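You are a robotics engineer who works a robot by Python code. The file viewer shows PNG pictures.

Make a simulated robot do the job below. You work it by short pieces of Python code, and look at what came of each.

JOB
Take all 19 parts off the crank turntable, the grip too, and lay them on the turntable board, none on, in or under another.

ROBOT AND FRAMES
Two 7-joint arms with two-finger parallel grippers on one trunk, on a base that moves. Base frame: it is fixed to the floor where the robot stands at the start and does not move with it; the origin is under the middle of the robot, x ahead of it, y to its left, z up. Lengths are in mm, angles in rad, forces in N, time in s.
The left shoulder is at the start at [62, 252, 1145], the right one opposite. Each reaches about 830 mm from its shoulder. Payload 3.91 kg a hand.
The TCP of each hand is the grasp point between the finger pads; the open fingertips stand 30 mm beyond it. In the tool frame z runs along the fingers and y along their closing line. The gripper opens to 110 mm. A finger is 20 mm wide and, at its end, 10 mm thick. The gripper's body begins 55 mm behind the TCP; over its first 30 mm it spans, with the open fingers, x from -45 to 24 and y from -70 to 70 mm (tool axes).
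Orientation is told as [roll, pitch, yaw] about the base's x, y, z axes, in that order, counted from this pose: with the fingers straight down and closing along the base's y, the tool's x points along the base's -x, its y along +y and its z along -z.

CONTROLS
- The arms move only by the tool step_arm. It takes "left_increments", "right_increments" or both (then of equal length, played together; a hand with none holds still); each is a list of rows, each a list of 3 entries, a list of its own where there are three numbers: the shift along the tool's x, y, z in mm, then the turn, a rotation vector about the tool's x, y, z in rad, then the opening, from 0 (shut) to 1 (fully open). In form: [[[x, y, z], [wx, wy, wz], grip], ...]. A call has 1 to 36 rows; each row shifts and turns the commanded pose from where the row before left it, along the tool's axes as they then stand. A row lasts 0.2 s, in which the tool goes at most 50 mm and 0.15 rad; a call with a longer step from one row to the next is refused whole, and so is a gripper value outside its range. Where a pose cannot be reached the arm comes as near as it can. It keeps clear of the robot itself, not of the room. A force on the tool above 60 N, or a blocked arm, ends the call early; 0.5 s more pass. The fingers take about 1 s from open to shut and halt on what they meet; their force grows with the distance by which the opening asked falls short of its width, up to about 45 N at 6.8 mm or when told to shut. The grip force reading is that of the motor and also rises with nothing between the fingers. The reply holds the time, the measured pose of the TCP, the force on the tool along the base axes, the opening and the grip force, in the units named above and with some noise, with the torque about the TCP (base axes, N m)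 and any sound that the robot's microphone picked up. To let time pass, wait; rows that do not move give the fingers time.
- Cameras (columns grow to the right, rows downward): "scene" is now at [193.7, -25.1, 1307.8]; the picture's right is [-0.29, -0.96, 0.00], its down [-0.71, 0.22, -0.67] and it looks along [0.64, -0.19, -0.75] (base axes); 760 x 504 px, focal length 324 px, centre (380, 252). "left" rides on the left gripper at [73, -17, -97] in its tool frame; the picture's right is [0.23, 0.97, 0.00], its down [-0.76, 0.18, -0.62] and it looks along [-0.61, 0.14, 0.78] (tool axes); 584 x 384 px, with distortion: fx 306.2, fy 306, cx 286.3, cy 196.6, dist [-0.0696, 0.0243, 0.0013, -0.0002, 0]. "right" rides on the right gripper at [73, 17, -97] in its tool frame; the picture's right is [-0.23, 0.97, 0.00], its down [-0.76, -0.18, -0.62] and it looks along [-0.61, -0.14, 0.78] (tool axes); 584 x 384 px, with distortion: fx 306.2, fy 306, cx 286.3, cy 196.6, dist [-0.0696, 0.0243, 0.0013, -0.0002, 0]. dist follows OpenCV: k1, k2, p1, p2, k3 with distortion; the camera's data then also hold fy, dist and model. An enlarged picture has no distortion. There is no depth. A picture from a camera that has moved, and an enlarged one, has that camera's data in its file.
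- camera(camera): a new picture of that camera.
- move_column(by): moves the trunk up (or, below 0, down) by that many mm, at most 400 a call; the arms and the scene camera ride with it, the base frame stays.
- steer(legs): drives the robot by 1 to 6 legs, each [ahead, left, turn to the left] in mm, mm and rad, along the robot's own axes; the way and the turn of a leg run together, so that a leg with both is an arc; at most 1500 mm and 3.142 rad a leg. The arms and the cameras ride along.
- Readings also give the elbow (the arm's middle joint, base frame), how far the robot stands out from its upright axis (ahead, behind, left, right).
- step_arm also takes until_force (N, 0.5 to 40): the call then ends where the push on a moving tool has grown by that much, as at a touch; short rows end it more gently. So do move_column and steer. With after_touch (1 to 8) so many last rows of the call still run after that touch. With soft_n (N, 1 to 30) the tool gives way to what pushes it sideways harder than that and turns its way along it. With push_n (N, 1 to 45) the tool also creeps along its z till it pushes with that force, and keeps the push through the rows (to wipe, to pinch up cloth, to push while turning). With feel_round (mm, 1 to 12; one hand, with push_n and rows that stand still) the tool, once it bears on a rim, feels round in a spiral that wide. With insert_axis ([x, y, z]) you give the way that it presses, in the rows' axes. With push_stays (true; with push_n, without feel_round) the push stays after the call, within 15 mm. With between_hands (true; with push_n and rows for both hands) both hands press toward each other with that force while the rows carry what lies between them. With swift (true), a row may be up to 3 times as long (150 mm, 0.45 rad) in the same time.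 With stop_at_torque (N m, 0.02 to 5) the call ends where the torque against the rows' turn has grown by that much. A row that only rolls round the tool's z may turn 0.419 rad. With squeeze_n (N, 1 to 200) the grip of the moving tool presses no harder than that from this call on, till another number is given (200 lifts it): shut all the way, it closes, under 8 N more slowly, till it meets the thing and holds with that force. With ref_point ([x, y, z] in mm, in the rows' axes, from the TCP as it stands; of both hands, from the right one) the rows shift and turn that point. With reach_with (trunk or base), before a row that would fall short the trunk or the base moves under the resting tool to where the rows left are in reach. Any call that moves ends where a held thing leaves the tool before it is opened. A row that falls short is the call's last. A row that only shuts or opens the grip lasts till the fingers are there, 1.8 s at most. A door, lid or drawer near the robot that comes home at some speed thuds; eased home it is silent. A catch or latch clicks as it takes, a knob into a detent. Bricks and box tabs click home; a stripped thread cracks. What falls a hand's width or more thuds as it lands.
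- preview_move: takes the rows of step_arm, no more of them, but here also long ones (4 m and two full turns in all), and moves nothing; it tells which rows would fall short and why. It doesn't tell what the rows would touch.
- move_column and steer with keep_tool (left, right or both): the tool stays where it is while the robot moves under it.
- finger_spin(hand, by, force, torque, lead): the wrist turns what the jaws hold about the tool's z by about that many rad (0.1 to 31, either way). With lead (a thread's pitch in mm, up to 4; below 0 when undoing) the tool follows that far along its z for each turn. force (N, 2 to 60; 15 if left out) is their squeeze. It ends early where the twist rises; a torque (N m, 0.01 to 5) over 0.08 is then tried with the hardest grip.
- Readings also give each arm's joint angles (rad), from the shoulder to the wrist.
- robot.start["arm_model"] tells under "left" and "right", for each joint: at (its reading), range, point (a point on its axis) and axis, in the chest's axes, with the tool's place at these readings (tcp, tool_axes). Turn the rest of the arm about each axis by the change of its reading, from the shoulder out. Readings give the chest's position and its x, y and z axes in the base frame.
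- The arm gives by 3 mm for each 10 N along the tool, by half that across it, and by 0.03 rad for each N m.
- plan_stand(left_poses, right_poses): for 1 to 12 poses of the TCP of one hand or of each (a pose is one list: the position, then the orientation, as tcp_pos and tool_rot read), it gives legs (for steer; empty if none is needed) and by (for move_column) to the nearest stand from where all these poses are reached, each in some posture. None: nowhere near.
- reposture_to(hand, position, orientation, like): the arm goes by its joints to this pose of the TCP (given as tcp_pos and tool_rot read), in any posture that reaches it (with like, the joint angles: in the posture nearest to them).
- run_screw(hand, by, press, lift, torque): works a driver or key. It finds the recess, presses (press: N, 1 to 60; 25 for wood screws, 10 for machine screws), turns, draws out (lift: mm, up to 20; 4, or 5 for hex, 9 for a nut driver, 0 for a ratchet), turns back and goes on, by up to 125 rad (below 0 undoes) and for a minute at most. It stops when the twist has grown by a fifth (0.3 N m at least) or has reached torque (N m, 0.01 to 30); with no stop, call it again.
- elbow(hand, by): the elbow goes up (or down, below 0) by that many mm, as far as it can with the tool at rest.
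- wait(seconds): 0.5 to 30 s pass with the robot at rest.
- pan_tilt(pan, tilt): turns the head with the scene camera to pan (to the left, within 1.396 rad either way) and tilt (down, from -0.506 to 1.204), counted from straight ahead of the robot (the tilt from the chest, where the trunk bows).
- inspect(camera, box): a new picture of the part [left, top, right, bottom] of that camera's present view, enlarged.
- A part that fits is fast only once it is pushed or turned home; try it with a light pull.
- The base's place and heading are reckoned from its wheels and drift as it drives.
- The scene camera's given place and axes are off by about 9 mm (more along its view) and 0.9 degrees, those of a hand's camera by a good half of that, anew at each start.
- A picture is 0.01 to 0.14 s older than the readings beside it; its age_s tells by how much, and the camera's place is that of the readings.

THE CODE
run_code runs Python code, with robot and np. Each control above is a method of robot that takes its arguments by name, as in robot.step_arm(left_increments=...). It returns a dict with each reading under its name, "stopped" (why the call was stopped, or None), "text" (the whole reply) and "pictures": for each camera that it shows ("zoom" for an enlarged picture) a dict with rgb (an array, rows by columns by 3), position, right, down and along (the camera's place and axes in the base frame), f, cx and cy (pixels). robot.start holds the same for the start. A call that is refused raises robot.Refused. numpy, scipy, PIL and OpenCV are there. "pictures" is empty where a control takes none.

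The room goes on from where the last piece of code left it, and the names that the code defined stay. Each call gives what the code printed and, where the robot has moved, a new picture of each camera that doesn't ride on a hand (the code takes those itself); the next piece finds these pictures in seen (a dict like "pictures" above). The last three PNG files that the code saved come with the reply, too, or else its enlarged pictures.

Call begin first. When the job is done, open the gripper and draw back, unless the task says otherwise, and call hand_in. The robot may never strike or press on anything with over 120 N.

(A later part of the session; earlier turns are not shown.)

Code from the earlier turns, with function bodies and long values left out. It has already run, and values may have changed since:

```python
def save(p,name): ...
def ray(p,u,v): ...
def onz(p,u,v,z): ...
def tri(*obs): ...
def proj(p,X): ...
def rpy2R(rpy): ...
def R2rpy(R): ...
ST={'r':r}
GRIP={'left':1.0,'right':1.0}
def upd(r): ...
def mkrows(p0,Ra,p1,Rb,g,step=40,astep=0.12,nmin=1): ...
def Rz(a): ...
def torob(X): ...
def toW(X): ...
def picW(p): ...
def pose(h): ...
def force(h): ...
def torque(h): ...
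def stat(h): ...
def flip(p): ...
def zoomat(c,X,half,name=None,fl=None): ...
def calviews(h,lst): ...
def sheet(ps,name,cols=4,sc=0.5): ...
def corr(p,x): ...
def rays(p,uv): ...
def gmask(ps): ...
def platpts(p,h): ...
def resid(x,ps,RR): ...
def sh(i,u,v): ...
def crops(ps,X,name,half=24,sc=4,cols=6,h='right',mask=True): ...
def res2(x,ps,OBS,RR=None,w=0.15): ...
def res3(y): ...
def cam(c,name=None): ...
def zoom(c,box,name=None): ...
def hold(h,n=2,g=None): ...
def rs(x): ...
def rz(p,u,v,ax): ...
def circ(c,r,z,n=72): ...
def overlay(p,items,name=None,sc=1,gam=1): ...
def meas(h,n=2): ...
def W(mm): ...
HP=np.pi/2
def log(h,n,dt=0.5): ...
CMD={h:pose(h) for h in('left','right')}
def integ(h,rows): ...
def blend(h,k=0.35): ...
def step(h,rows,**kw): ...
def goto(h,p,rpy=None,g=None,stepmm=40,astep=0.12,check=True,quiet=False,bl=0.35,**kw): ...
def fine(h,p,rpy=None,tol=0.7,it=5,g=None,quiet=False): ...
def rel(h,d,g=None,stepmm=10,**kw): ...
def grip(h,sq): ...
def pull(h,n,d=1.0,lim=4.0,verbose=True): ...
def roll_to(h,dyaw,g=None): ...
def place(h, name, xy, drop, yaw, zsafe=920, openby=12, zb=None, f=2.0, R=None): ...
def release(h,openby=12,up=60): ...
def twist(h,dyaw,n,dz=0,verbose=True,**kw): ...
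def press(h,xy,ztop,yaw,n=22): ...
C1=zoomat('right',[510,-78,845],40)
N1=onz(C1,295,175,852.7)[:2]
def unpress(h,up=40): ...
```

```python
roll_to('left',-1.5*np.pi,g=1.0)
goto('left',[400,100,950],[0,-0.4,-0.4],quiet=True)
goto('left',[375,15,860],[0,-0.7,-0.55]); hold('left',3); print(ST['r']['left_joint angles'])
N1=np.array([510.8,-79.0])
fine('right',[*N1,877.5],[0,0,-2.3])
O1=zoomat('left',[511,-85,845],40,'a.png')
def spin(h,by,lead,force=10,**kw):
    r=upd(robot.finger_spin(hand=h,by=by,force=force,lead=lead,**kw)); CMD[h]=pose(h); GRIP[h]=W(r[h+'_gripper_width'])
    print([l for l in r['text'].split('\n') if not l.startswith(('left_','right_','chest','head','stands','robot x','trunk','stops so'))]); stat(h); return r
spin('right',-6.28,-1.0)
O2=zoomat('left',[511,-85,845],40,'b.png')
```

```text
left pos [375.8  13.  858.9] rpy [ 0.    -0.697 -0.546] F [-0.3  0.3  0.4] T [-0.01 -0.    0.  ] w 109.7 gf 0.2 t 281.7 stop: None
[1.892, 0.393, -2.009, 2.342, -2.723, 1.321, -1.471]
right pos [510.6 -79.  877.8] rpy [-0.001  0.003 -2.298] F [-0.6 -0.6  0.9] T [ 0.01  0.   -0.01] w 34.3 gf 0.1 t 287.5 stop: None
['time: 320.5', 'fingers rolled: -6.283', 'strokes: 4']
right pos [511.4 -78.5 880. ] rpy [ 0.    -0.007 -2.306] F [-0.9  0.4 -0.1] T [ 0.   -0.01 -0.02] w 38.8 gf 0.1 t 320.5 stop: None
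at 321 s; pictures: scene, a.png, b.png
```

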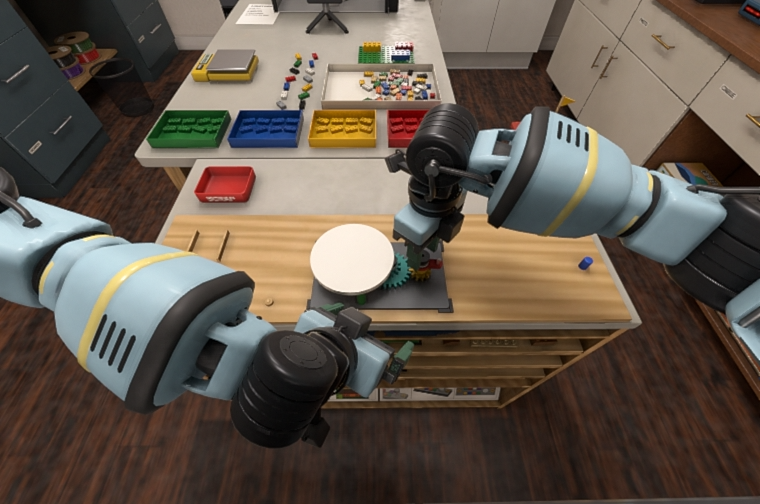

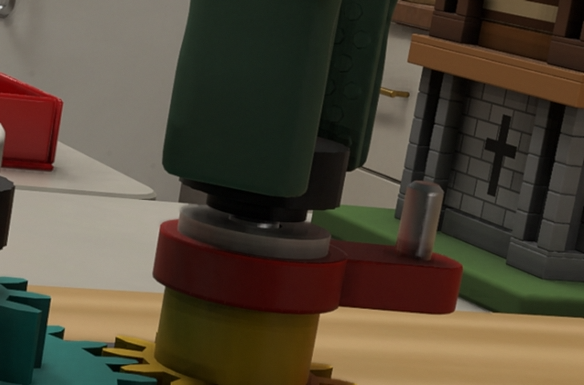

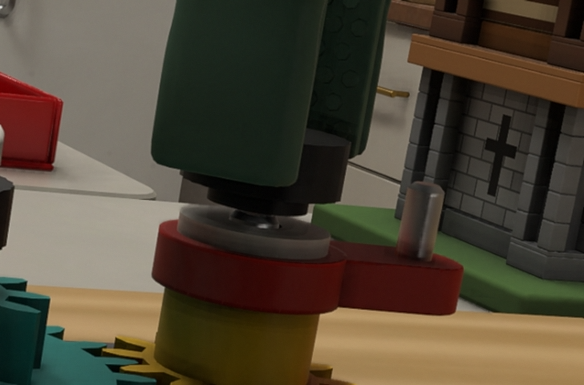

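```python
spin('right',-18.8,-1.2)
O3=zoomat('left',[511,-85,845],40,'b.png')
```

```text
['time: 391.1', 'fingers rolled: -18.675', 'strokes: 7', 'stopped: it has come off its thread and is still held']
right pos [511.6 -79.5 887.7] rpy [-0.005  0.015  0.679] F [ 0.5  0.2 -0.5] T [-0.05 -0.01  0.01] w 24.7 gf 11.6 t 391.1 stop: it has come off its thread and is still held
at 391 s; pictures: scene, b.png
```

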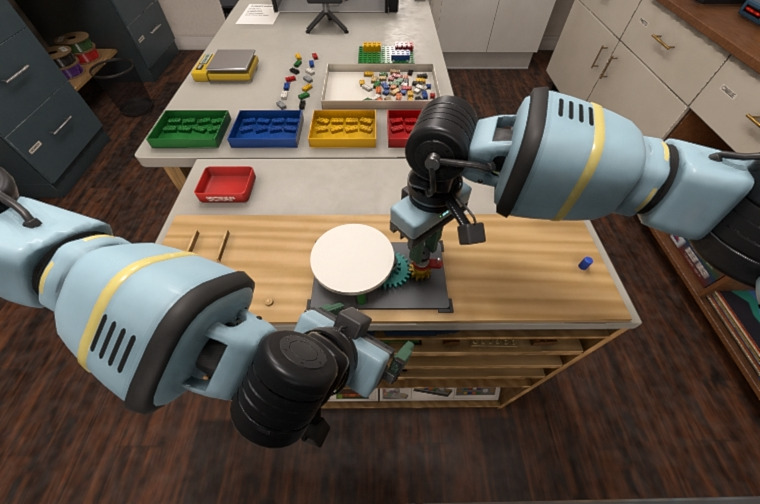

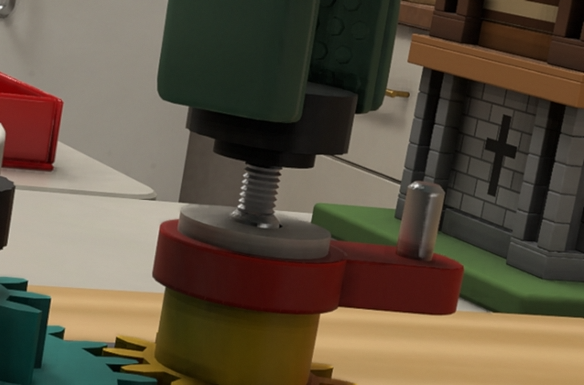

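```python
GRIP['right']=0.
print(rz(O3,258,163,N1), rz(O3,179,214,N1), rz(O3,330,236,N1), rz(O3,328,254,N1), rz(O3,160,226,N1),rz(O3,153,277,N1))
rel('right',[0,0,12],stepmm=2,until_force=3,squeeze_n=15); stat('right')
place('right','nut1',[465,-390],38,0.3)
```

```text
(-0.5, 849.2) (-11.4, 839.2) (12.5, 839.8) (12.7, 836.9) (-14.0, 836.8) (-13.8, 828.5)
right pos [511.8 -79.1 900.6] rpy [-0.007  0.014  0.681] F [-0.3  0.1 -0.2] T [-0.    0.01 -0.02] w 24.7 gf 12.0 t 392.7 stop: None
right pos [ 465.6 -387.3  830. ] rpy [-0.003  0.001  0.297] F [-0.6 -0.7 -0.1] T [ 0.01 -0.01  0.01] w 24.7 gf 12.2 t 399.8 stop: stopped in row 10 (right hand): the force on the tool changed by as much as was asked; the commanded pose now lies on the row's line, as far along as the tool got
expected touch at 829.8
at 400 s; pictures: scene
```

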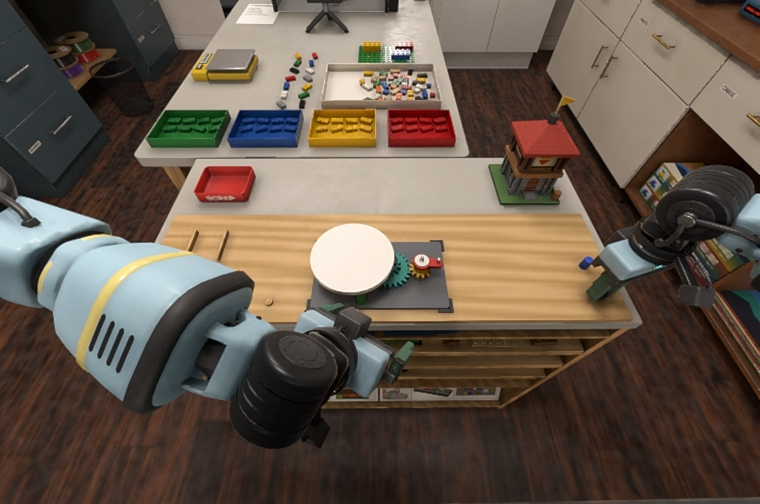

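```python
release('right',up=90)
goto('right',[*N1,920],[0,0,-HP+0.0],g=W(34),quiet=True)
fine('right',[*N1,890],[0,0,-HP])
C1=zoomat('right',[511,-79,840],35); overlay(C1,[circ(N1,12,839.8),circ(N1,15,836.8)],'a.png')
fine('right',[*N1,867.8],[0,0,-HP],tol=0.5,it=8)
O=zoomat('left',[511,-85,840],40,'b.png')
```

```text
right pos [ 465.6 -389.3  829.9] rpy [-0.003  0.001  0.297] F [-0.1 -0.  -0.5] T [-0.01 -0.01 -0.02] w 36.7 gf 0.0 t 401.6 stop: None
right pos [509.7 -79.2 889. ] rpy [ 0.002  0.001 -1.568] F [ 0.6  0.  -0.2] T [-0.01  0.02  0.04] w 33.9 gf 0.1 t 413.8 stop: None
right pos [510.7 -78.2 867.8] rpy [-0.003  0.    -1.573] F [ 0.5 -0.4  0. ] T [-0.01  0.01  0.01] w 33.9 gf 0.0 t 421.8 stop: None
at 422 s; pictures: scene, a.png, b.png
```

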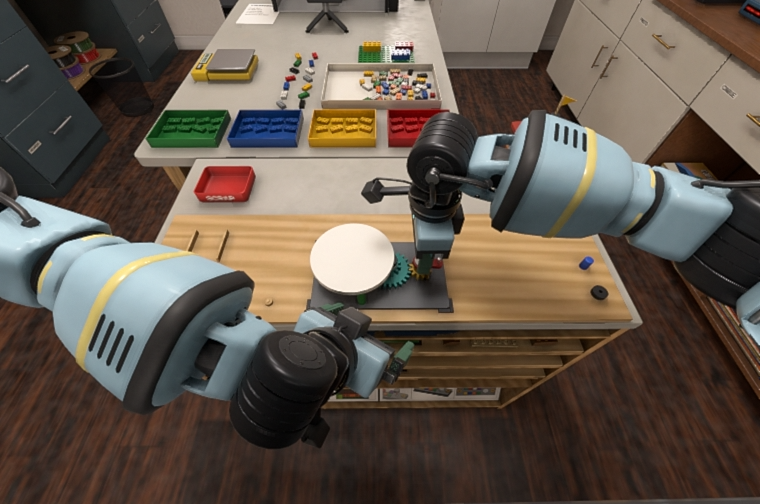

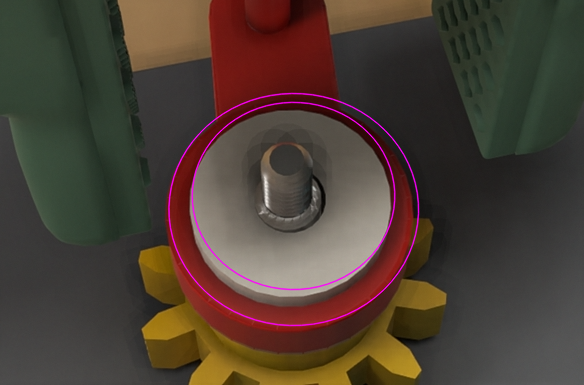

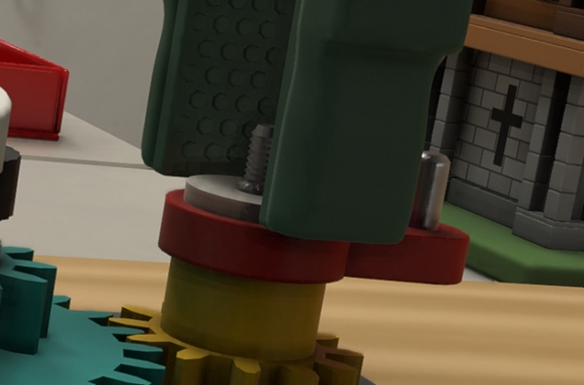

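```python
rel('right',[0,0,-0.4]); hold('right',2); stat('right')
grip('right',10)
O=zoomat('left',[511,-85,840],40,'a.png')
zg=pose('right')[0][2]
rel('right',[0,0,16],stepmm=1,until_force=2.5); stat('right')
O=zoomat('left',[511,-85,845],40,'b.png')
```

```text
right pos [510.7 -78.1 867.8] rpy [-0.003  0.    -1.573] F [ 0.2 -1.2 -0.5] T [0.04 0.   0.01] w 33.9 gf 0.1 t 422.6 stop: None
right pos [510.7 -78.1 867.8] rpy [ 0.002  0.001 -1.567] F [ 0.1  0.7 -0.2] T [-0.01 -0.01  0.  ] w 21.7 gf 12.3 t 424.5 stop: None
right pos [511.6 -78.5 883.9] rpy [ 0.002  0.001 -1.567] F [-0.2 -0.2  0.5] T [-0.    0.01  0.02] w 21.7 gf 12.5 t 427.9 stop: None
at 428 s; pictures: scene, a.png, b.png
```

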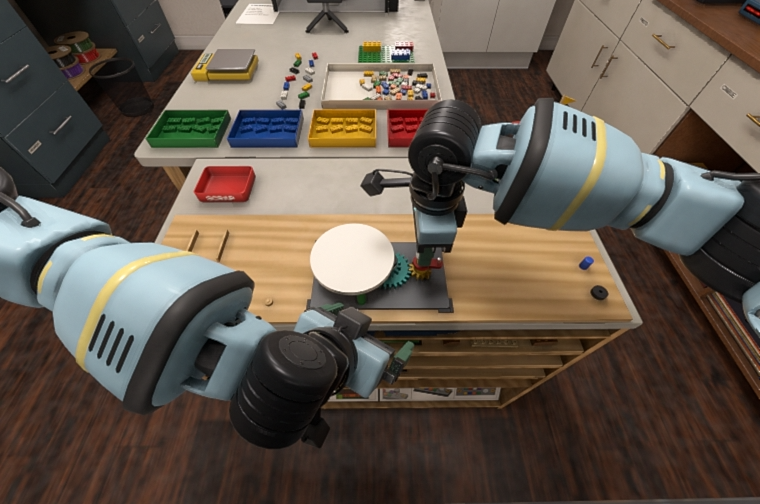

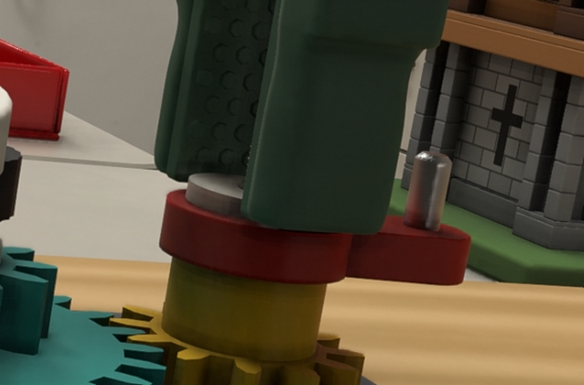

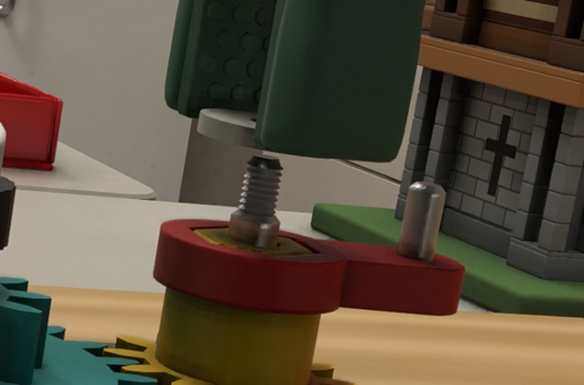

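```python
r=place('right','washer1',[465,-335],31,-HP,zsafe=900)
z=zoomat('right',[465,-335,795],35,'a.png')
```

```text
right pos [ 465.4 -334.7  822.4] rpy [ 0.002 -0.001 -1.567] F [-0.1 -0.   0.7] T [ 0.    0.   -0.02] w 21.7 gf 12.3 t 435.5 stop: stopped in row 13 (right hand): the force on the tool changed by as much as was asked; the commanded pose now lies on the row's line, as far along as the tool got
expected touch at 822.8
at 435 s; pictures: scene, a.png
```

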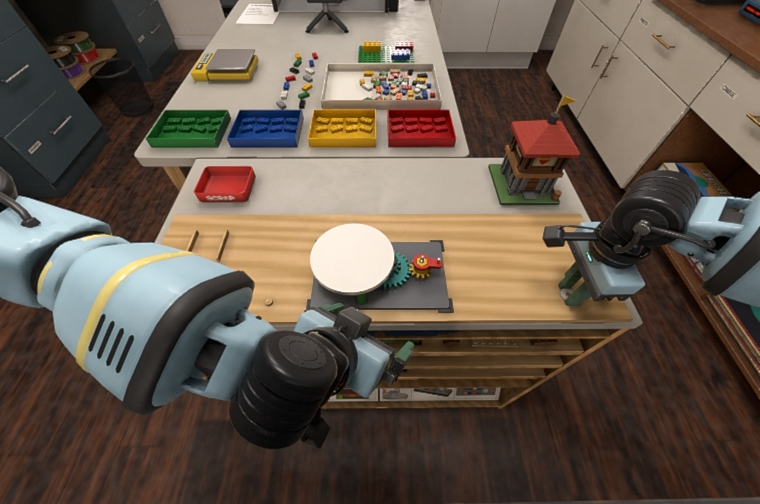

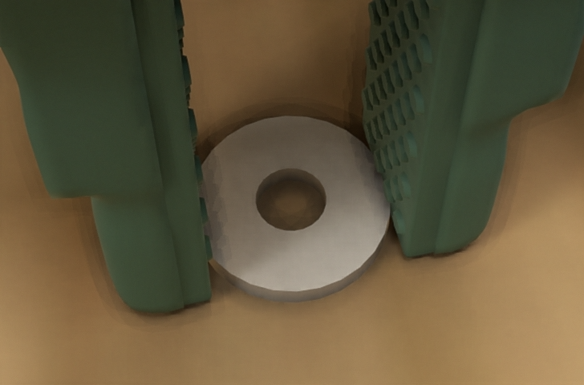

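```python
release('right',up=80)
goto('right',[*N1,905],[0,0,-HP],g=W(42),quiet=True)
fine('right',[*N1,880],[0,0,-HP],tol=1,it=2,quiet=True)
fine('right',[510.8,-80,859.5],[0,0,-HP])
grip('right',15)
zg=pose('right')[0][2]
print(pull('right',4,lim=2.5))
O=zoomat('left',[511,-85,835],45,'b.png')
```

```text
right pos [ 465.4 -334.7  822.4] rpy [ 0.005 -0.002 -1.575] F [-0.5 -0.6 -0.1] T [-0.01  0.03 -0.02] w 33.6 gf 0.0 t 437.0 stop: None
right pos [509.9 -80.2 859.9] rpy [-0.005  0.005 -1.571] F [ 0.3  0.6 -0.1] T [ 0.03 -0.02  0.02] w 41.8 gf 0.1 t 447.5 stop: None
right pos [510.2 -79.8 860. ] rpy [-0.003 -0.003 -1.572] F [-0.3  0.4  0.3] T [ 0.01 -0.01  0.03] w 30.7 gf 12.0 t 449.4 stop: None
[510.2 -79.8 860. ] [ 0.   0.2 -1.1] [ 0.01  0.03 -0.02] 30.7  
[509.5 -79.6 860. ] [-0.2  0.2  0.3] [ 0.02  0.02 -0.01] 30.7  
[510.3 -79.5 862.5] [ 1.1 -0.3 -1.3] [ 0.   -0.06  0.02] 30.7  
[511.7 -80.  863.1] [ 1.3  1.7 -0.5] [ 0.01 -0.04 -0.01] 30.7  
True
at 453 s; pictures: scene, b.png
```

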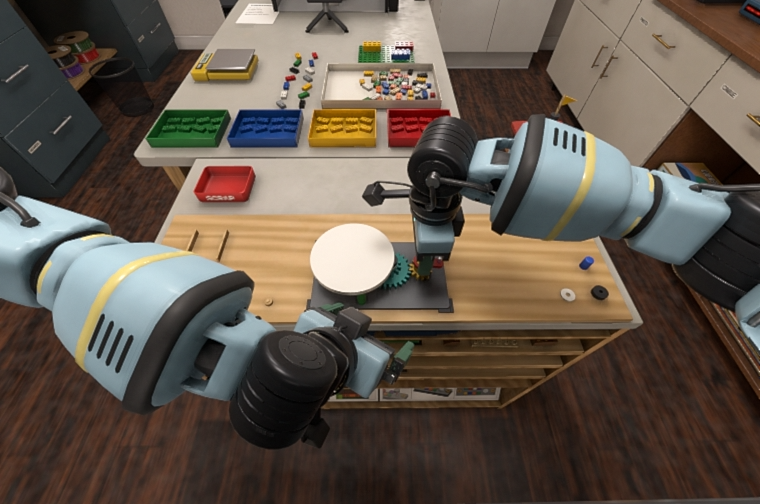

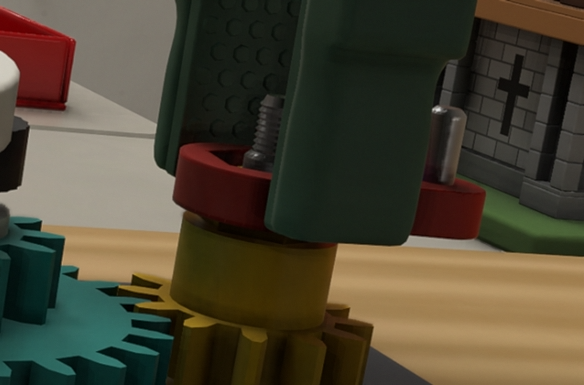

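```python
r=rel('right',[0,0,24],stepmm=1.2,until_force=3); stat('right')
O=zoomat('left',[511,-85,835],50,'a.png')
if not r['stopped']:
    r=place('right','crank',[590,-345],31.5,-HP,zsafe=905)
    z=zoomat('right',[590,-355,795],45,'b.png')
```

```text
right pos [509.6 -81.  888.5] rpy [-0.003 -0.005 -1.571] F [ 0.7 -0.3  0.8] T [-0.02 -0.02 -0.01] w 30.7 gf 11.6 t 457.6 stop: None
right pos [ 588.7 -345.   823.2] rpy [ 0.002  0.002 -1.574] F [-0.5 -0.1  0.3] T [ 0.   -0.01  0.04] w 30.7 gf 11.7 t 464.8 stop: stopped in row 11 (right hand): the force on the tool changed by as much as was asked; the commanded pose now lies on the row's line, as far along as the tool got
expected touch at 823.3
at 465 s; pictures: scene, a.png, b.png
```

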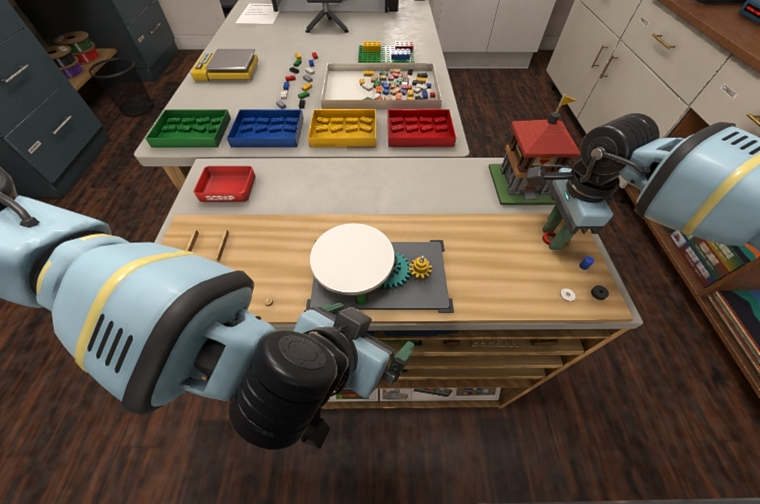

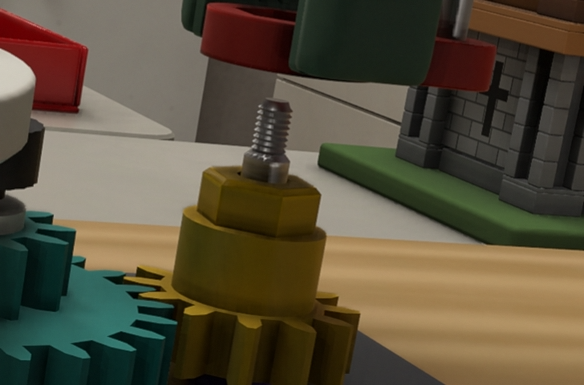

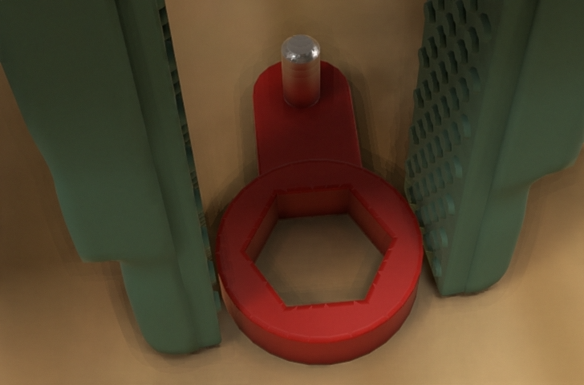

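```python
release('right',up=80)
goto('right',[*N1,905],[0,0,-HP],g=W(40),quiet=True)
fine('right',[*N1,880],[0,0,-HP],tol=1,it=2,quiet=True)
C1=zoomat('right',[511,-79,828],35); overlay(C1,[circ(N1,13,828.5),circ(N1,3,849.3)],'a.png')
fine('right',[*N1,848],[0,0,-HP])
grip('right',15)
zg=pose('right')[0][2]
print(pull('right',4,lim=2.5))
O=zoomat('left',[511,-80,820],45,'b.png')
```

```text
right pos [ 588.7 -345.1  823.2] rpy [ 0.002  0.002 -1.574] F [ 0.6 -0.1 -0.2] T [-0.02 -0.02  0.  ] w 43.1 gf 0.0 t 466.3 stop: None
right pos [511.2 -78.8 849.4] rpy [ 0.004  0.002 -1.574] F [-0.7  0.8 -0.2] T [-0.02 -0.02 -0.01] w 39.8 gf 0.1 t 478.3 stop: None
right pos [511.  -78.7 849.5] rpy [ 0.004  0.002 -1.574] F [0.3 1.  0.4] T [-0.04  0.02  0.  ] w 23.9 gf 12.4 t 480.9 stop: None
[511.  -78.6 849.5] [-3.7 -0.5 -0.1] [-0.03  0.04 -0.03] 23.9  
[511.9 -79.  849.3] [-2.3 -0.4 -1.2] [-0.02  0.06 -0.02] 23.9  
[511.6 -78.6 851. ] [0.2 0.8 0.5] [-0.02  0.03 -0.05] 23.9  
[511.6 -79.9 851.2] [-1.6 -1.1 -0.9] [-0.06  0.03 -0.02] 23.9  
True
at 485 s; pictures: scene, a.png, b.png
```

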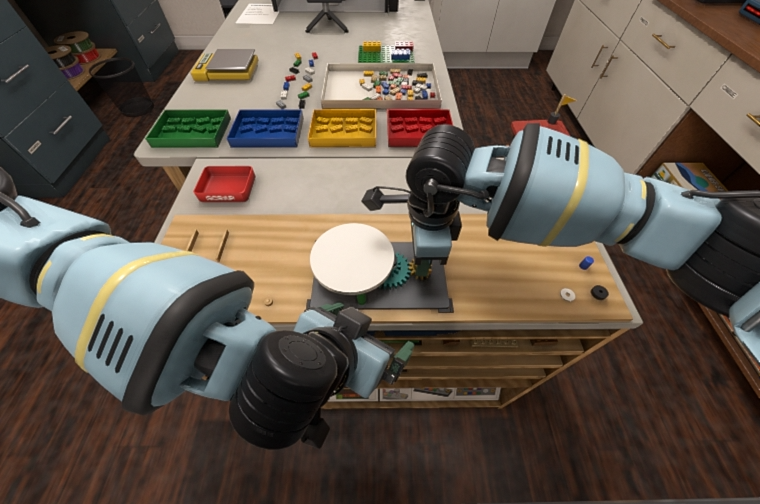

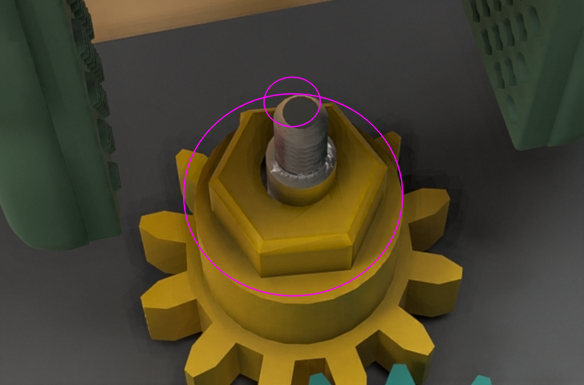

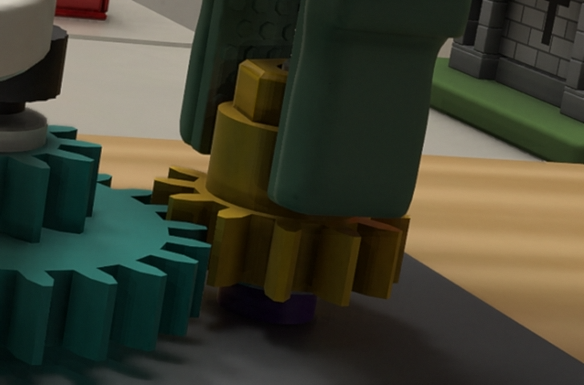

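```python
def draw(h,dz,lim=2.8,chunk=4,verbose=True):
    z1=pose(h)[0][2]+dz; log=[]; ok=True
    for it in range(int(dz/chunk*2)+4):
        if pose(h)[0][2]>=z1-0.8: break
        F=force(h); lat=np.where(abs(F[:2])>1.2,np.clip(F[:2]*0.2,-1,1),0)
        R=CMD[h][1]; d=np.r_[lat,chunk]/3
        r=step(h,[[(R.T@d).tolist(),[0,0,0],GRIP[h]]]*3+[[[0,0,0],[0,0,0],GRIP[h]]]*2)
        F=force(h); log.append((pose(h)[0].round(1).tolist(),F.round(1).tolist()))
        if F[2]<-lim or r['stopped']: ok=False;break
    if verbose:
        for l in log: print(l)
    stat(h); return ok
ok=draw('right',50)
O=zoomat('left',[511,-80,830],60,'a.png')
```

```text
([512.6, -79.3, 854.9], [-0.1, -0.1, -0.8])
([511.4, -79.4, 859.0], [-2.8, -1.0, -0.7])
([511.8, -79.1, 863.6], [-0.1, 0.1, -0.1])
([510.6, -77.8, 868.4], [0.7, -1.1, -0.6])
([511.7, -78.6, 871.8], [0.4, -0.1, -0.1])
([511.4, -78.5, 874.4], [-0.7, -0.4, 0.0])
([511.0, -79.4, 878.7], [0.1, 0.4, -0.1])
([511.6, -79.6, 883.5], [-0.4, -0.8, -0.4])
([511.4, -78.3, 887.1], [-0.1, -0.4, 0.4])
([512.3, -78.3, 891.1], [-0.4, 0.2, 0.0])
([511.0, -79.6, 893.4], [0.1, 0.3, 0.3])
([511.3, -79.6, 898.3], [0.7, -0.6, 0.3])
([510.8, -78.8, 901.4], [-0.5, 0.0, -0.7])
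right pos [510.8 -78.8 901.4] rpy [ 0.004  0.003 -1.572] F [-0.5  0.  -0.7] T [0.   0.02 0.01] w 23.9 gf 12.7 t 498.8 stop: None
at 499 s; pictures: scene, a.png
```

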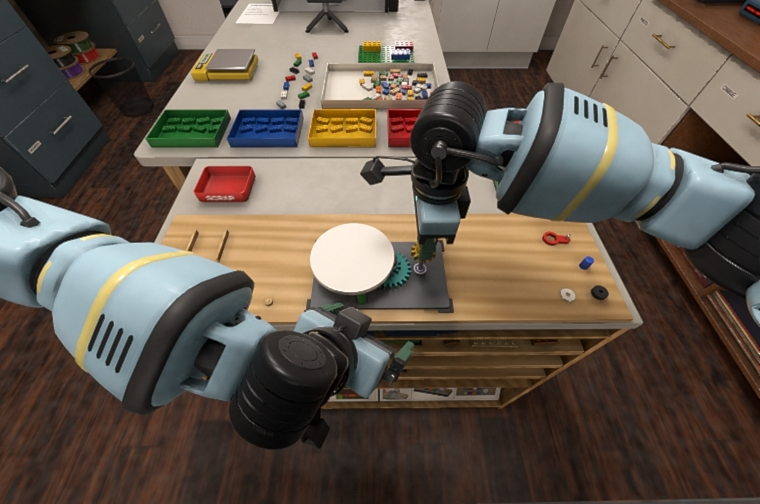

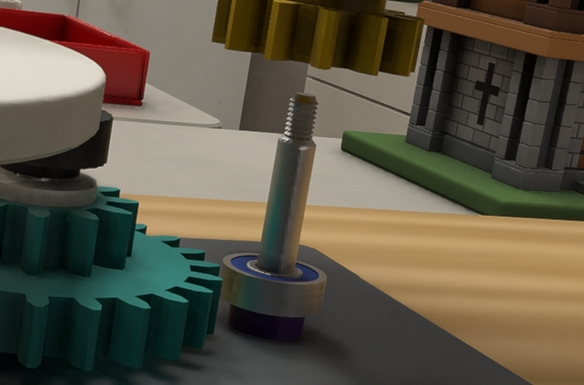

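```python
N1=np.array([511.3,-79.0])
for nm,u,v in [('axtop',305,97),('bL top',222,261),('bR top',328,277),('bL bot',221,291),('bR bot',324,305),('spL bot',229,320),('spR bot',303,333),('gearL bot',212,40),('gearR bot',414,75)]: print(nm,rz(O,u,v,N1))
r=place('right','yellow',[590,-280],44.5,-HP,zsafe=915)
```

```text
axtop (0.7, 849.8)
bL top (-10.3, 813.0)
bR top (11.9, 813.7)
bL bot (-9.5, 806.6)
bR bot (12.1, 807.6)
spL bot (-6.8, 800.6)
spR bot (8.9, 800.8)
gearL bot (-19.8, 858.3)
gearR bot (21.3, 858.0)
right pos [ 590.2 -281.1  836.9] rpy [ 0.001 -0.002 -1.571] F [-0.3 -0.7  1.2] T [ 0.02 -0.02  0.03] w 23.9 gf 12.6 t 505.8 stop: stopped in row 10 (right hand): the force on the tool changed by as much as was asked; the commanded pose now lies on the row's line, as far along as the tool got
expected touch at 836.3
at 506 s; pictures: scene
```

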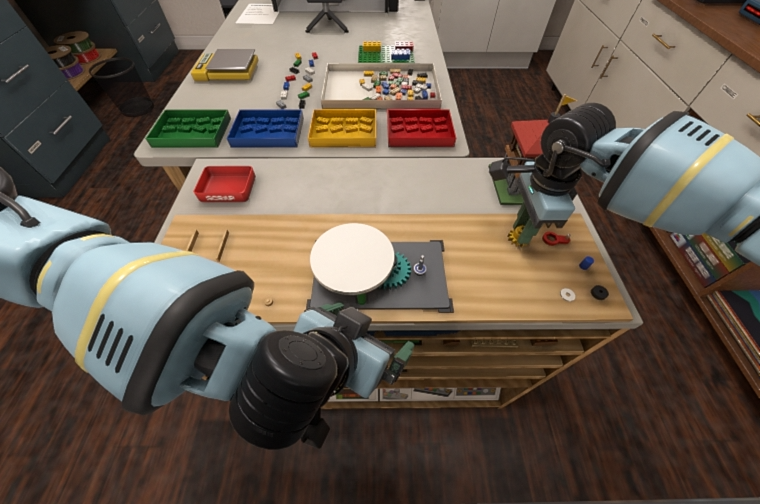

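```python
release('right',up=80)
def approach(h,xy,ztip,yaw,w,zmid=885,look=None,name='a.png'):
    goto(h,[*xy,max(905,CMD[h][0][2])],[0,0,yaw],g=W(w),quiet=True)
    fine(h,[*xy,zmid],[0,0,yaw],tol=1,it=2,quiet=True)
    if look is not None:
        C=zoomat(h,[*xy,look[0][1]],35); overlay(C,[circ(xy,r_,z_) for r_,z_ in look],name); globals()['CL']=C
    if ztip is not None:
        r=goto(h,[*xy,ztip+30+4],[0,0,yaw],stepmm=5,quiet=True,until_force=4)
        if r['stopped']: raise RuntimeError('touched')
        fine(h,[*xy,ztip+30],[0,0,yaw],tol=0.6)
approach('right',N1,807.7,-HP,34,look=[(11,813.5),(3,849.5)])
grip('right',12)
zg=pose('right')[0][2]
ok=draw('right',6,chunk=2)
O=zoomat('left',[511,-80,820],45,'b.png')
```

```text
right pos [ 591.6 -281.2  835.3] rpy [ 0.001 -0.002 -1.571] F [-0.6 -0.5  0.4] T [ 0.    0.02 -0.01] w 36.0 gf 0.1 t 507.4 stop: None
right pos [511.  -77.6 837.5] rpy [-0.002 -0.004 -1.572] F [ 0.3  0.2 -0.7] T [ 0.03  0.01 -0.04] w 34.4 gf 0.0 t 522.2 stop: None
right pos [511.8 -78.6 836.7] rpy [-0.001 -0.004 -1.572] F [ 1.2 -0.1 -0.4] T [ 0.06 -0.01  0.02] w 21.5 gf 9.1 t 524.3 stop: None
([511.6, -78.3, 839.0], [-0.2, -0.1, 0.0])
([512.3, -78.6, 842.0], [0.2, 0.2, -0.6])
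right pos [512.3 -78.6 842. ] rpy [ 0.    -0.003 -1.572] F [ 0.2  0.2 -0.6] T [-0.06  0.01 -0.01] w 21.5 gf 8.7 t 526.5 stop: None
at 527 s; pictures: scene, a.png, b.png
```

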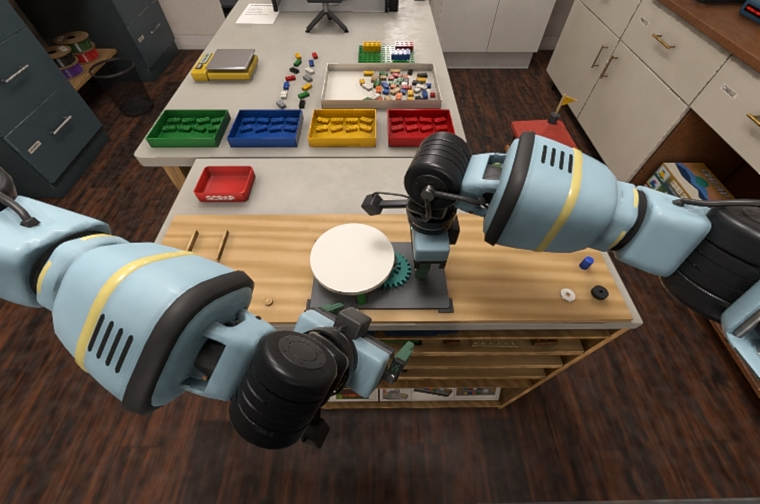

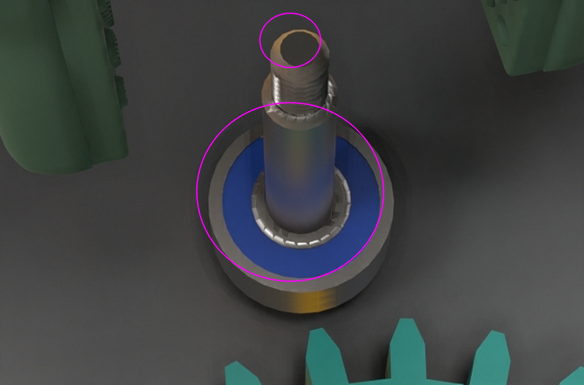

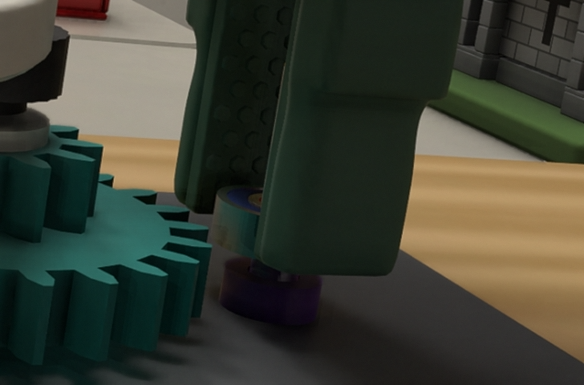

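```python
ok=draw('right',44,verbose=False)
O=zoomat('left',[511,-80,830],60,'a.png')
if ok:
    r=place('right','bearing1',[525,-335],30.5,-HP,zsafe=900)
    z=zoomat('right',[525,-335,795],35,'b.png')
```

```text
right pos [510.4 -78.  888.1] rpy [ 0.002 -0.003 -1.573] F [ 0.3 -0.8 -0.5] T [ 0.02 -0.02  0.01] w 21.5 gf 8.7 t 539.7 stop: None
right pos [ 524.3 -335.4  824.3] rpy [ 0.001 -0.002 -1.574] F [-0.6 -0.7 -0.5] T [ 0.01 -0.01  0.03] w 21.5 gf 8.9 t 546.8 stop: stopped in row 11 (right hand): the force on the tool changed by as much as was asked; the commanded pose now lies on the row's line, as far along as the tool got
expected touch at 822.3
at 547 s; pictures: scene, a.png, b.png
```

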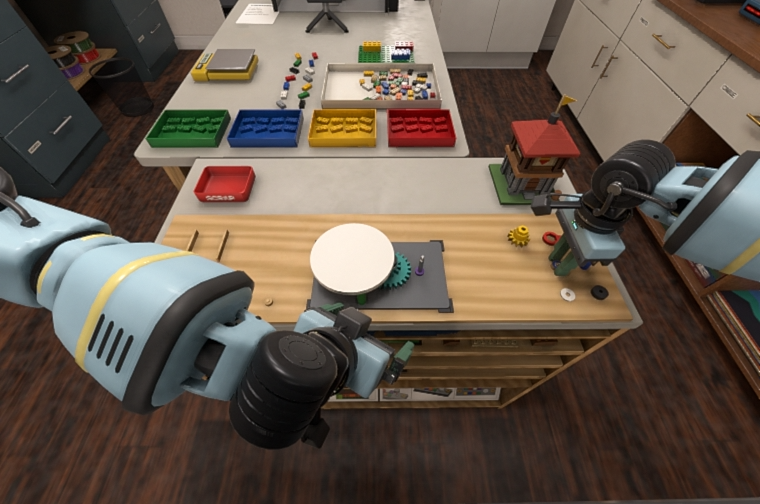

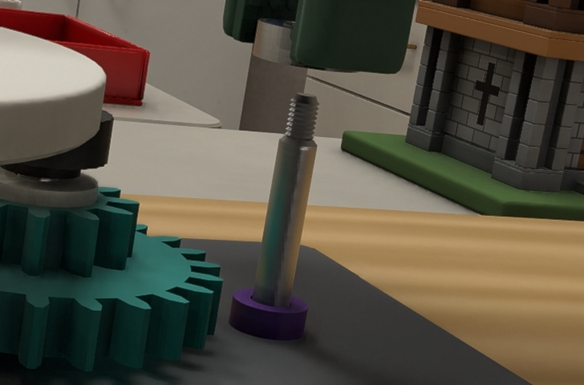

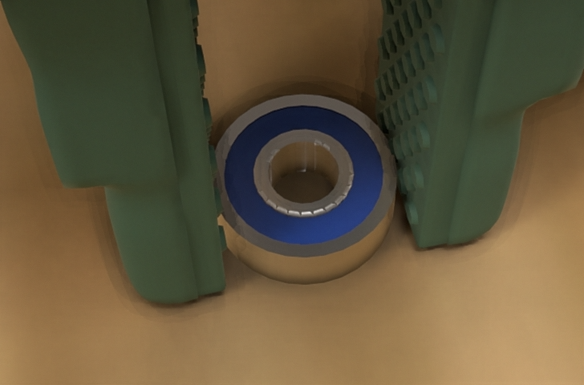

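```python
release('right',up=80)
N1=np.array([510.8,-78.6])
approach('right',N1,799.6,-HP,28,look=[(8,804),(3,848.5)])
grip('right',12)
zg=pose('right')[0][2]
ok=draw('right',6,chunk=2)
O=zoomat('left',[511,-80,820],45,'b.png')
```

```text
right pos [ 524.2 -335.3  824.3] rpy [ 0.001 -0.002 -1.574] F [ 0.8 -0.5 -0.7] T [-0.04  0.01 -0.03] w 33.3 gf 0.0 t 548.5 stop: None
right pos [511.5 -78.1 829.8] rpy [ 0.001  0.002 -1.57 ] F [1.5 0.5 5. ] T [-0.04  0.05 -0.01] w 27.7 gf 0.2 t 562.1 stop: None
right pos [511.3 -77.9 830.3] rpy [ 0.     0.    -1.573] F [-1.5 -0.1  5.4] T [-0.03  0.04 -0.02] w 15.3 gf 10.2 t 564.2 stop: None
([511.3, -77.9, 830.4], [-1.1, -1.0, 0.0])
([512.5, -79.7, 830.8], [0.0, 0.0, 0.3])
([510.6, -78.7, 834.2], [0.6, 0.2, 0.3])
([511.2, -79.4, 836.0], [0.2, -0.0, 1.1])
right pos [511.2 -79.4 836. ] rpy [ 0.     0.    -1.573] F [ 0.2 -0.   1.1] T [-0.02  0.02  0.02] w 15.2 gf 10.4 t 568.6 stop: None
at 569 s; pictures: scene, a.png, b.png
```

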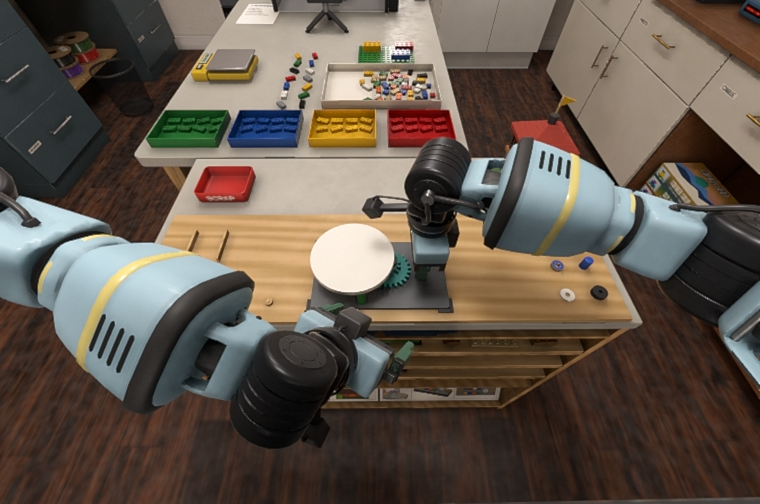

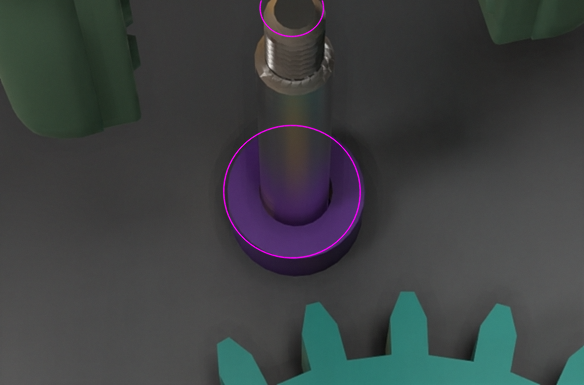

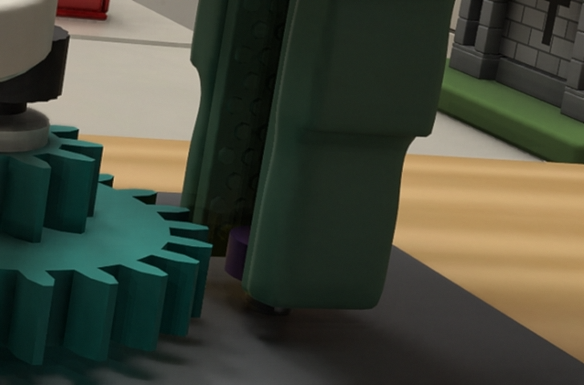

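```python
ZP=800.0
ok=draw('right',50,verbose=False)
O=zoomat('left',[511,-80,830],60,'a.png')
if ok:
    r=place('right','spacer1',[465,-285],30.3,-HP,zsafe=900)
    z=zoomat('right',[465,-285,795],35,'b.png')
```

```text
right pos [511.6 -79.3 887.1] rpy [ 0.     0.    -1.573] F [ 0.1 -0.7 -0.2] T [-0.01 -0.    0.  ] w 15.2 gf 10.4 t 582.9 stop: None
right pos [ 463.5 -285.6  821.3] rpy [ 0.001  0.    -1.572] F [-0.9  0.5 -0.5] T [-0.02 -0.01  0.  ] w 15.2 gf 10.8 t 589.6 stop: stopped in row 10 (right hand): the force on the tool changed by as much as was asked; the commanded pose now lies on the row's line, as far along as the tool got
expected touch at 822.1
at 590 s; pictures: scene, a.png, b.png
```

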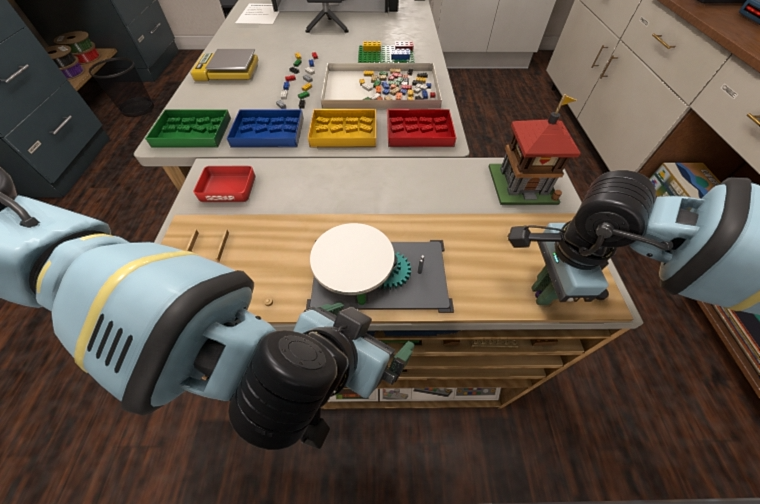

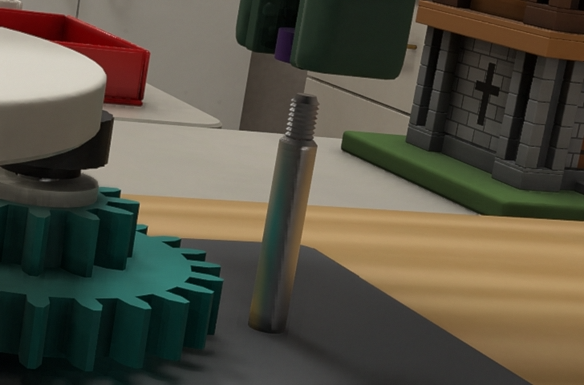

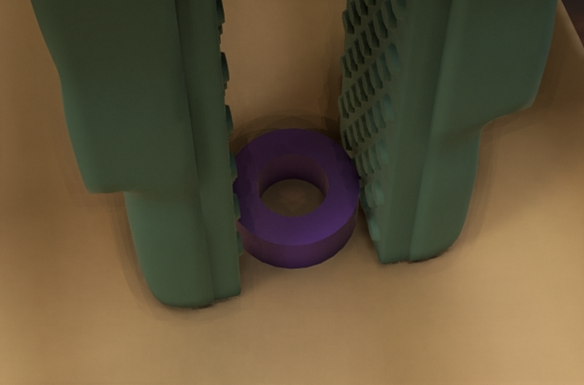

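```python
release('right',up=110)
goto('left',[345,45,830],[0,-0.85,-0.15]); hold('left',3)
U1=zoomat('left',[511,35,830],85,'a.png'); print(U1['position'])
U2=zoomat('left',[511,39,835],30,'b.png')
save(flip(cam('left')),'c.png')
```

```text
right pos [ 463.5 -285.6  821.3] rpy [ 0.001  0.    -1.572] F [-0.4  0.2 -0.1] T [-0.04  0.02  0.  ] w 27.2 gf 0.0 t 591.1 stop: None
left pos [345.4  47.6 830.2] rpy [-0.003 -0.853 -0.143] F [ 0.2 -0.6  0.6] T [0.01 0.   0.01] w 109.7 gf 0.1 t 595.0 stop: None
[219.314  46.331 838.353]
at 596 s; pictures: scene, a.png, b.png, c.png
```

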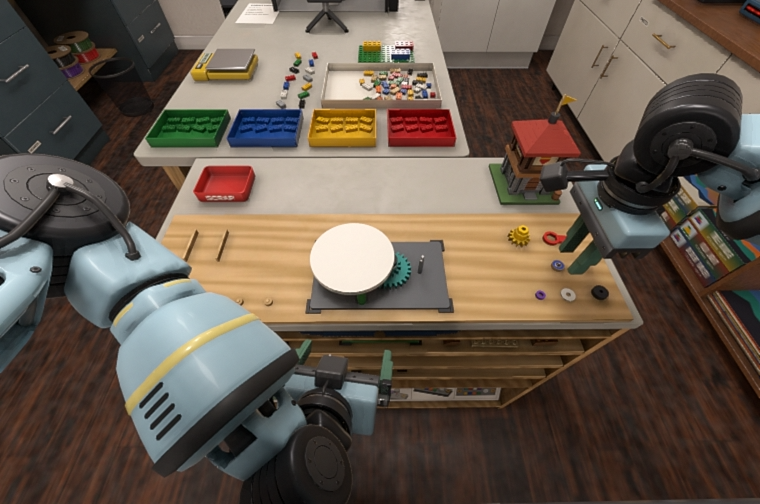

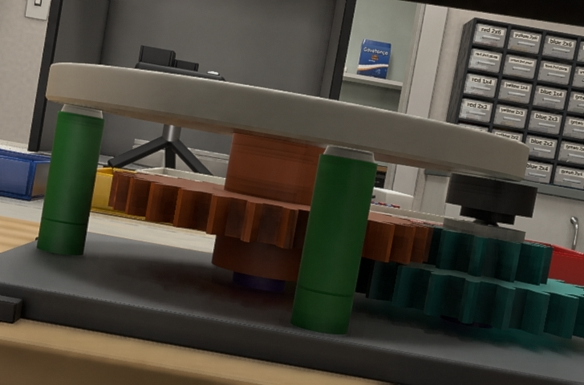

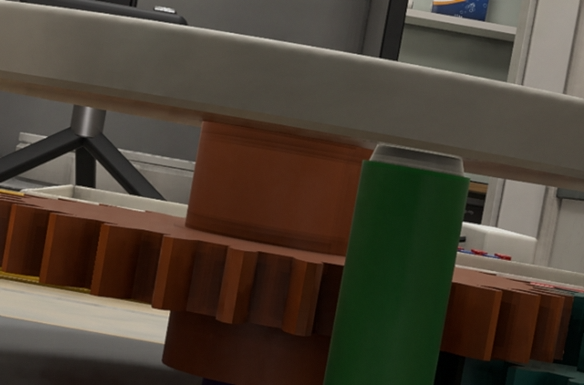

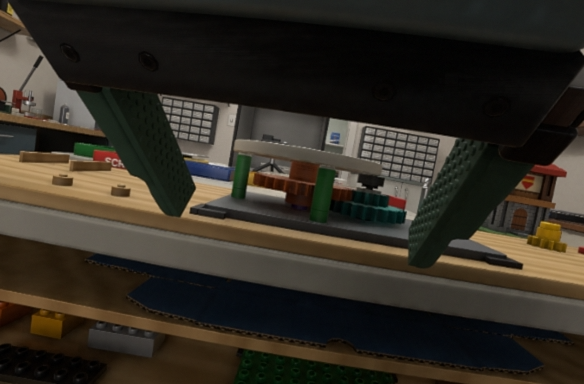

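```python
PC=np.array([511.5,39.3])
for nm,u,v in [('L top',50,66),('L bot',46,97),('R top',529,147),('R bot',526,175),('gearL',110,175),('gearL bot',107,205),('hubL top',232,132),('hubL bot',225,190),('lowhub bot',212,264)]: print(nm,rz(U1,u,v,PC))
goto('left',[345,60,900],[0,-0.6,-0.15],quiet=True)
goto('left',[460,220,970],[0,0,0],g=W(80),quiet=True)
roll_to('left',1.5*np.pi)
goto('left',[511,150,930],[0,0,-HP]); print(ST['r']['left_joint angles'])
goto('right',[500,-150,950],[0,0,-HP],g=W(80),quiet=True)
roll_to('right',-np.pi)
goto('right',[511,-70,930],[0,0,HP]); print(ST['r']['right_joint angles'])
def bothrows(tl,tr,Rl,Rr,start=None,n=None,stepmm=30):
    sl,sr=start or (CMD['left'],CMD['right'])
    n=n or max(len(mkrows(*sl,np.array(tl,float),Rl,0,stepmm)),len(mkrows(*sr,np.array(tr,float),Rr,0,stepmm)))
    return mkrows(*sl,np.array(tl,float),Rl,GRIP['left'],1e9,1e9,n),mkrows(*sr,np.array(tr,float),Rr,GRIP['right'],1e9,1e9,n)
RL=rpy2R([0,0,-HP]);RR_=rpy2R([0,0,HP])
way=[([511.5,106,875],[511.5,-27.5,875]),([511.5,106,915],[511.5,-27.5,915]),([565,271,915],[565,137,915]),([565,271,824],[565,137,824])]
L=[];Rr=[];st=(CMD['left'],CMD['right'])
for a,b in way:
    l,r_=bothrows(a,b,RL,RR_,st); L+=l;Rr+=r_; st=((np.array(a,float),RL),(np.array(b,float),RR_))
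print(len(L),robot.preview_move(left_increments=L,right_increments=Rr)['text'])
```

```text
L top (-69.9, 852.9)
L bot (-69.7, 844.3)
R top (68.6, 853.8)
R bot (69.2, 846.0)
gearL (-48.5, 825.6)
gearL bot (-48.0, 816.9)
hubL top (-15.7, 844.0)
hubL bot (-14.8, 826.8)
lowhub bot (-14.9, 804.6)
left pos [510.9 149.2 931.1] rpy [ 0.     0.002 -1.566] F [-0.7 -0.1 -0.1] T [ 0.01 -0.03  0.  ] w 79.7 gf 0.2 t 602.7 stop: None
[2.278, 0.541, -2.002, 1.735, -1.391, 1.251, 2.69]
right pos [512.2 -67.6 930. ] rpy [-0.004  0.004  1.569] F [-0.2 -0.4 -0.2] T [0.02 0.01 0.02] w 79.9 gf 0.1 t 607.2 stop: None
[1.796, 0.367, -1.34, 1.632, -1.782, 1.73, 2.798]
15 right hand would fall short: row 11, 13, 14, 15 (row 11: the arm would meet the robot's body; short by 19.0 mm and 0.0 rad; no clear posture reaches the last pose from here; it does with the base 0.0 mm ahead and 100.0 to the left; with reach_with the robot looks for a place from which the rows are in reach)
at 607 s; pictures: scene
```

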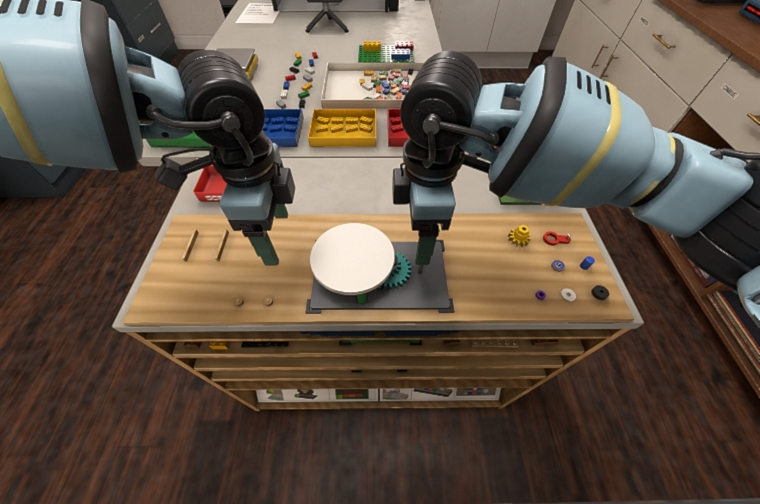

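```python
r=upd(robot.steer(legs=[[0,115,0]])); print(r['stopped'],r['robot x, y, heading'])
for h in('left','right'): CMD[h]=pose(h); stat(h)
def step2(L,Rr,**kw):
    r=upd(robot.step_arm(left_increments=L,right_increments=Rr,**kw)); GRIP['left']=L[-1][2];GRIP['right']=Rr[-1][2]
    if r['stopped'] or 'push_n' in kw:
        for h in('left','right'): CMD[h]=pose(h)
    else: integ('left',L);integ('right',Rr)
    return r
l,r_=bothrows([511.5,125,925],[511.5,-46,925],RL,RR_)
print(robot.preview_move(left_increments=l,right_increments=r_)['text'])
step2(l,r_); hold('left',3); stat('left');stat('right')
L=[];Rr=[];st=(CMD['left'],CMD['right'])
for a,b in way:
    l,r_=bothrows(a,b,RL,RR_,st); L+=l;Rr+=r_; st=((np.array(a,float),RL),(np.array(b,float),RR_))
print(len(L),robot.preview_move(left_increments=L,right_increments=Rr)['text'])
print(ST['r']['left_joint angles'],ST['r']['right_joint angles'])
Pl=flip(cam('left'));Pr=flip(cam('right'))
overlay(Pl,[circ(PC,69.5,852.7)],'a.png',sc=2);overlay(Pr,[circ(PC,69.5,852.7),circ(N1,3,849.3)],'b.png',sc=2);
```

```text
None [244.6, 240.4, -0.35]
left pos [510.8 265.  930.9] rpy [ 0.     0.002 -1.564] F [ 0.7 -0.5 -0.1] T [ 0.01 -0.02 -0.01] w 79.7 gf 0.0 t 609.0 stop: None
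right pos [510.6  47.1 930.5] rpy [-0.006  0.003  1.571] F [-1.2  0.4 -0.2] T [ 0.03 -0.01  0.  ] w 79.9 gf 0.0 t 609.0 stop: None
every row is in reach
left pos [509.2 126.4 926. ] rpy [ 0.     0.002 -1.574] F [-0.5 -0.6  0.1] T [-0.02 -0.02 -0.03] w 79.7 gf 0.0 t 611.0 stop: None
right pos [512.6 -46.4 924.5] rpy [0.004 0.003 1.576] F [ 0.1 -0.1  0.2] T [ 0.02 -0.02  0.03] w 79.9 gf 0.0 t 611.0 stop: None
14 every row is in reach
[2.238, 0.171, -1.943, 1.51, -1.33, 1.262, 2.827] [1.763, 0.609, -1.306, 1.744, -1.763, 1.717, 2.663]
at 611 s; pictures: scene, a.png, b.png
```

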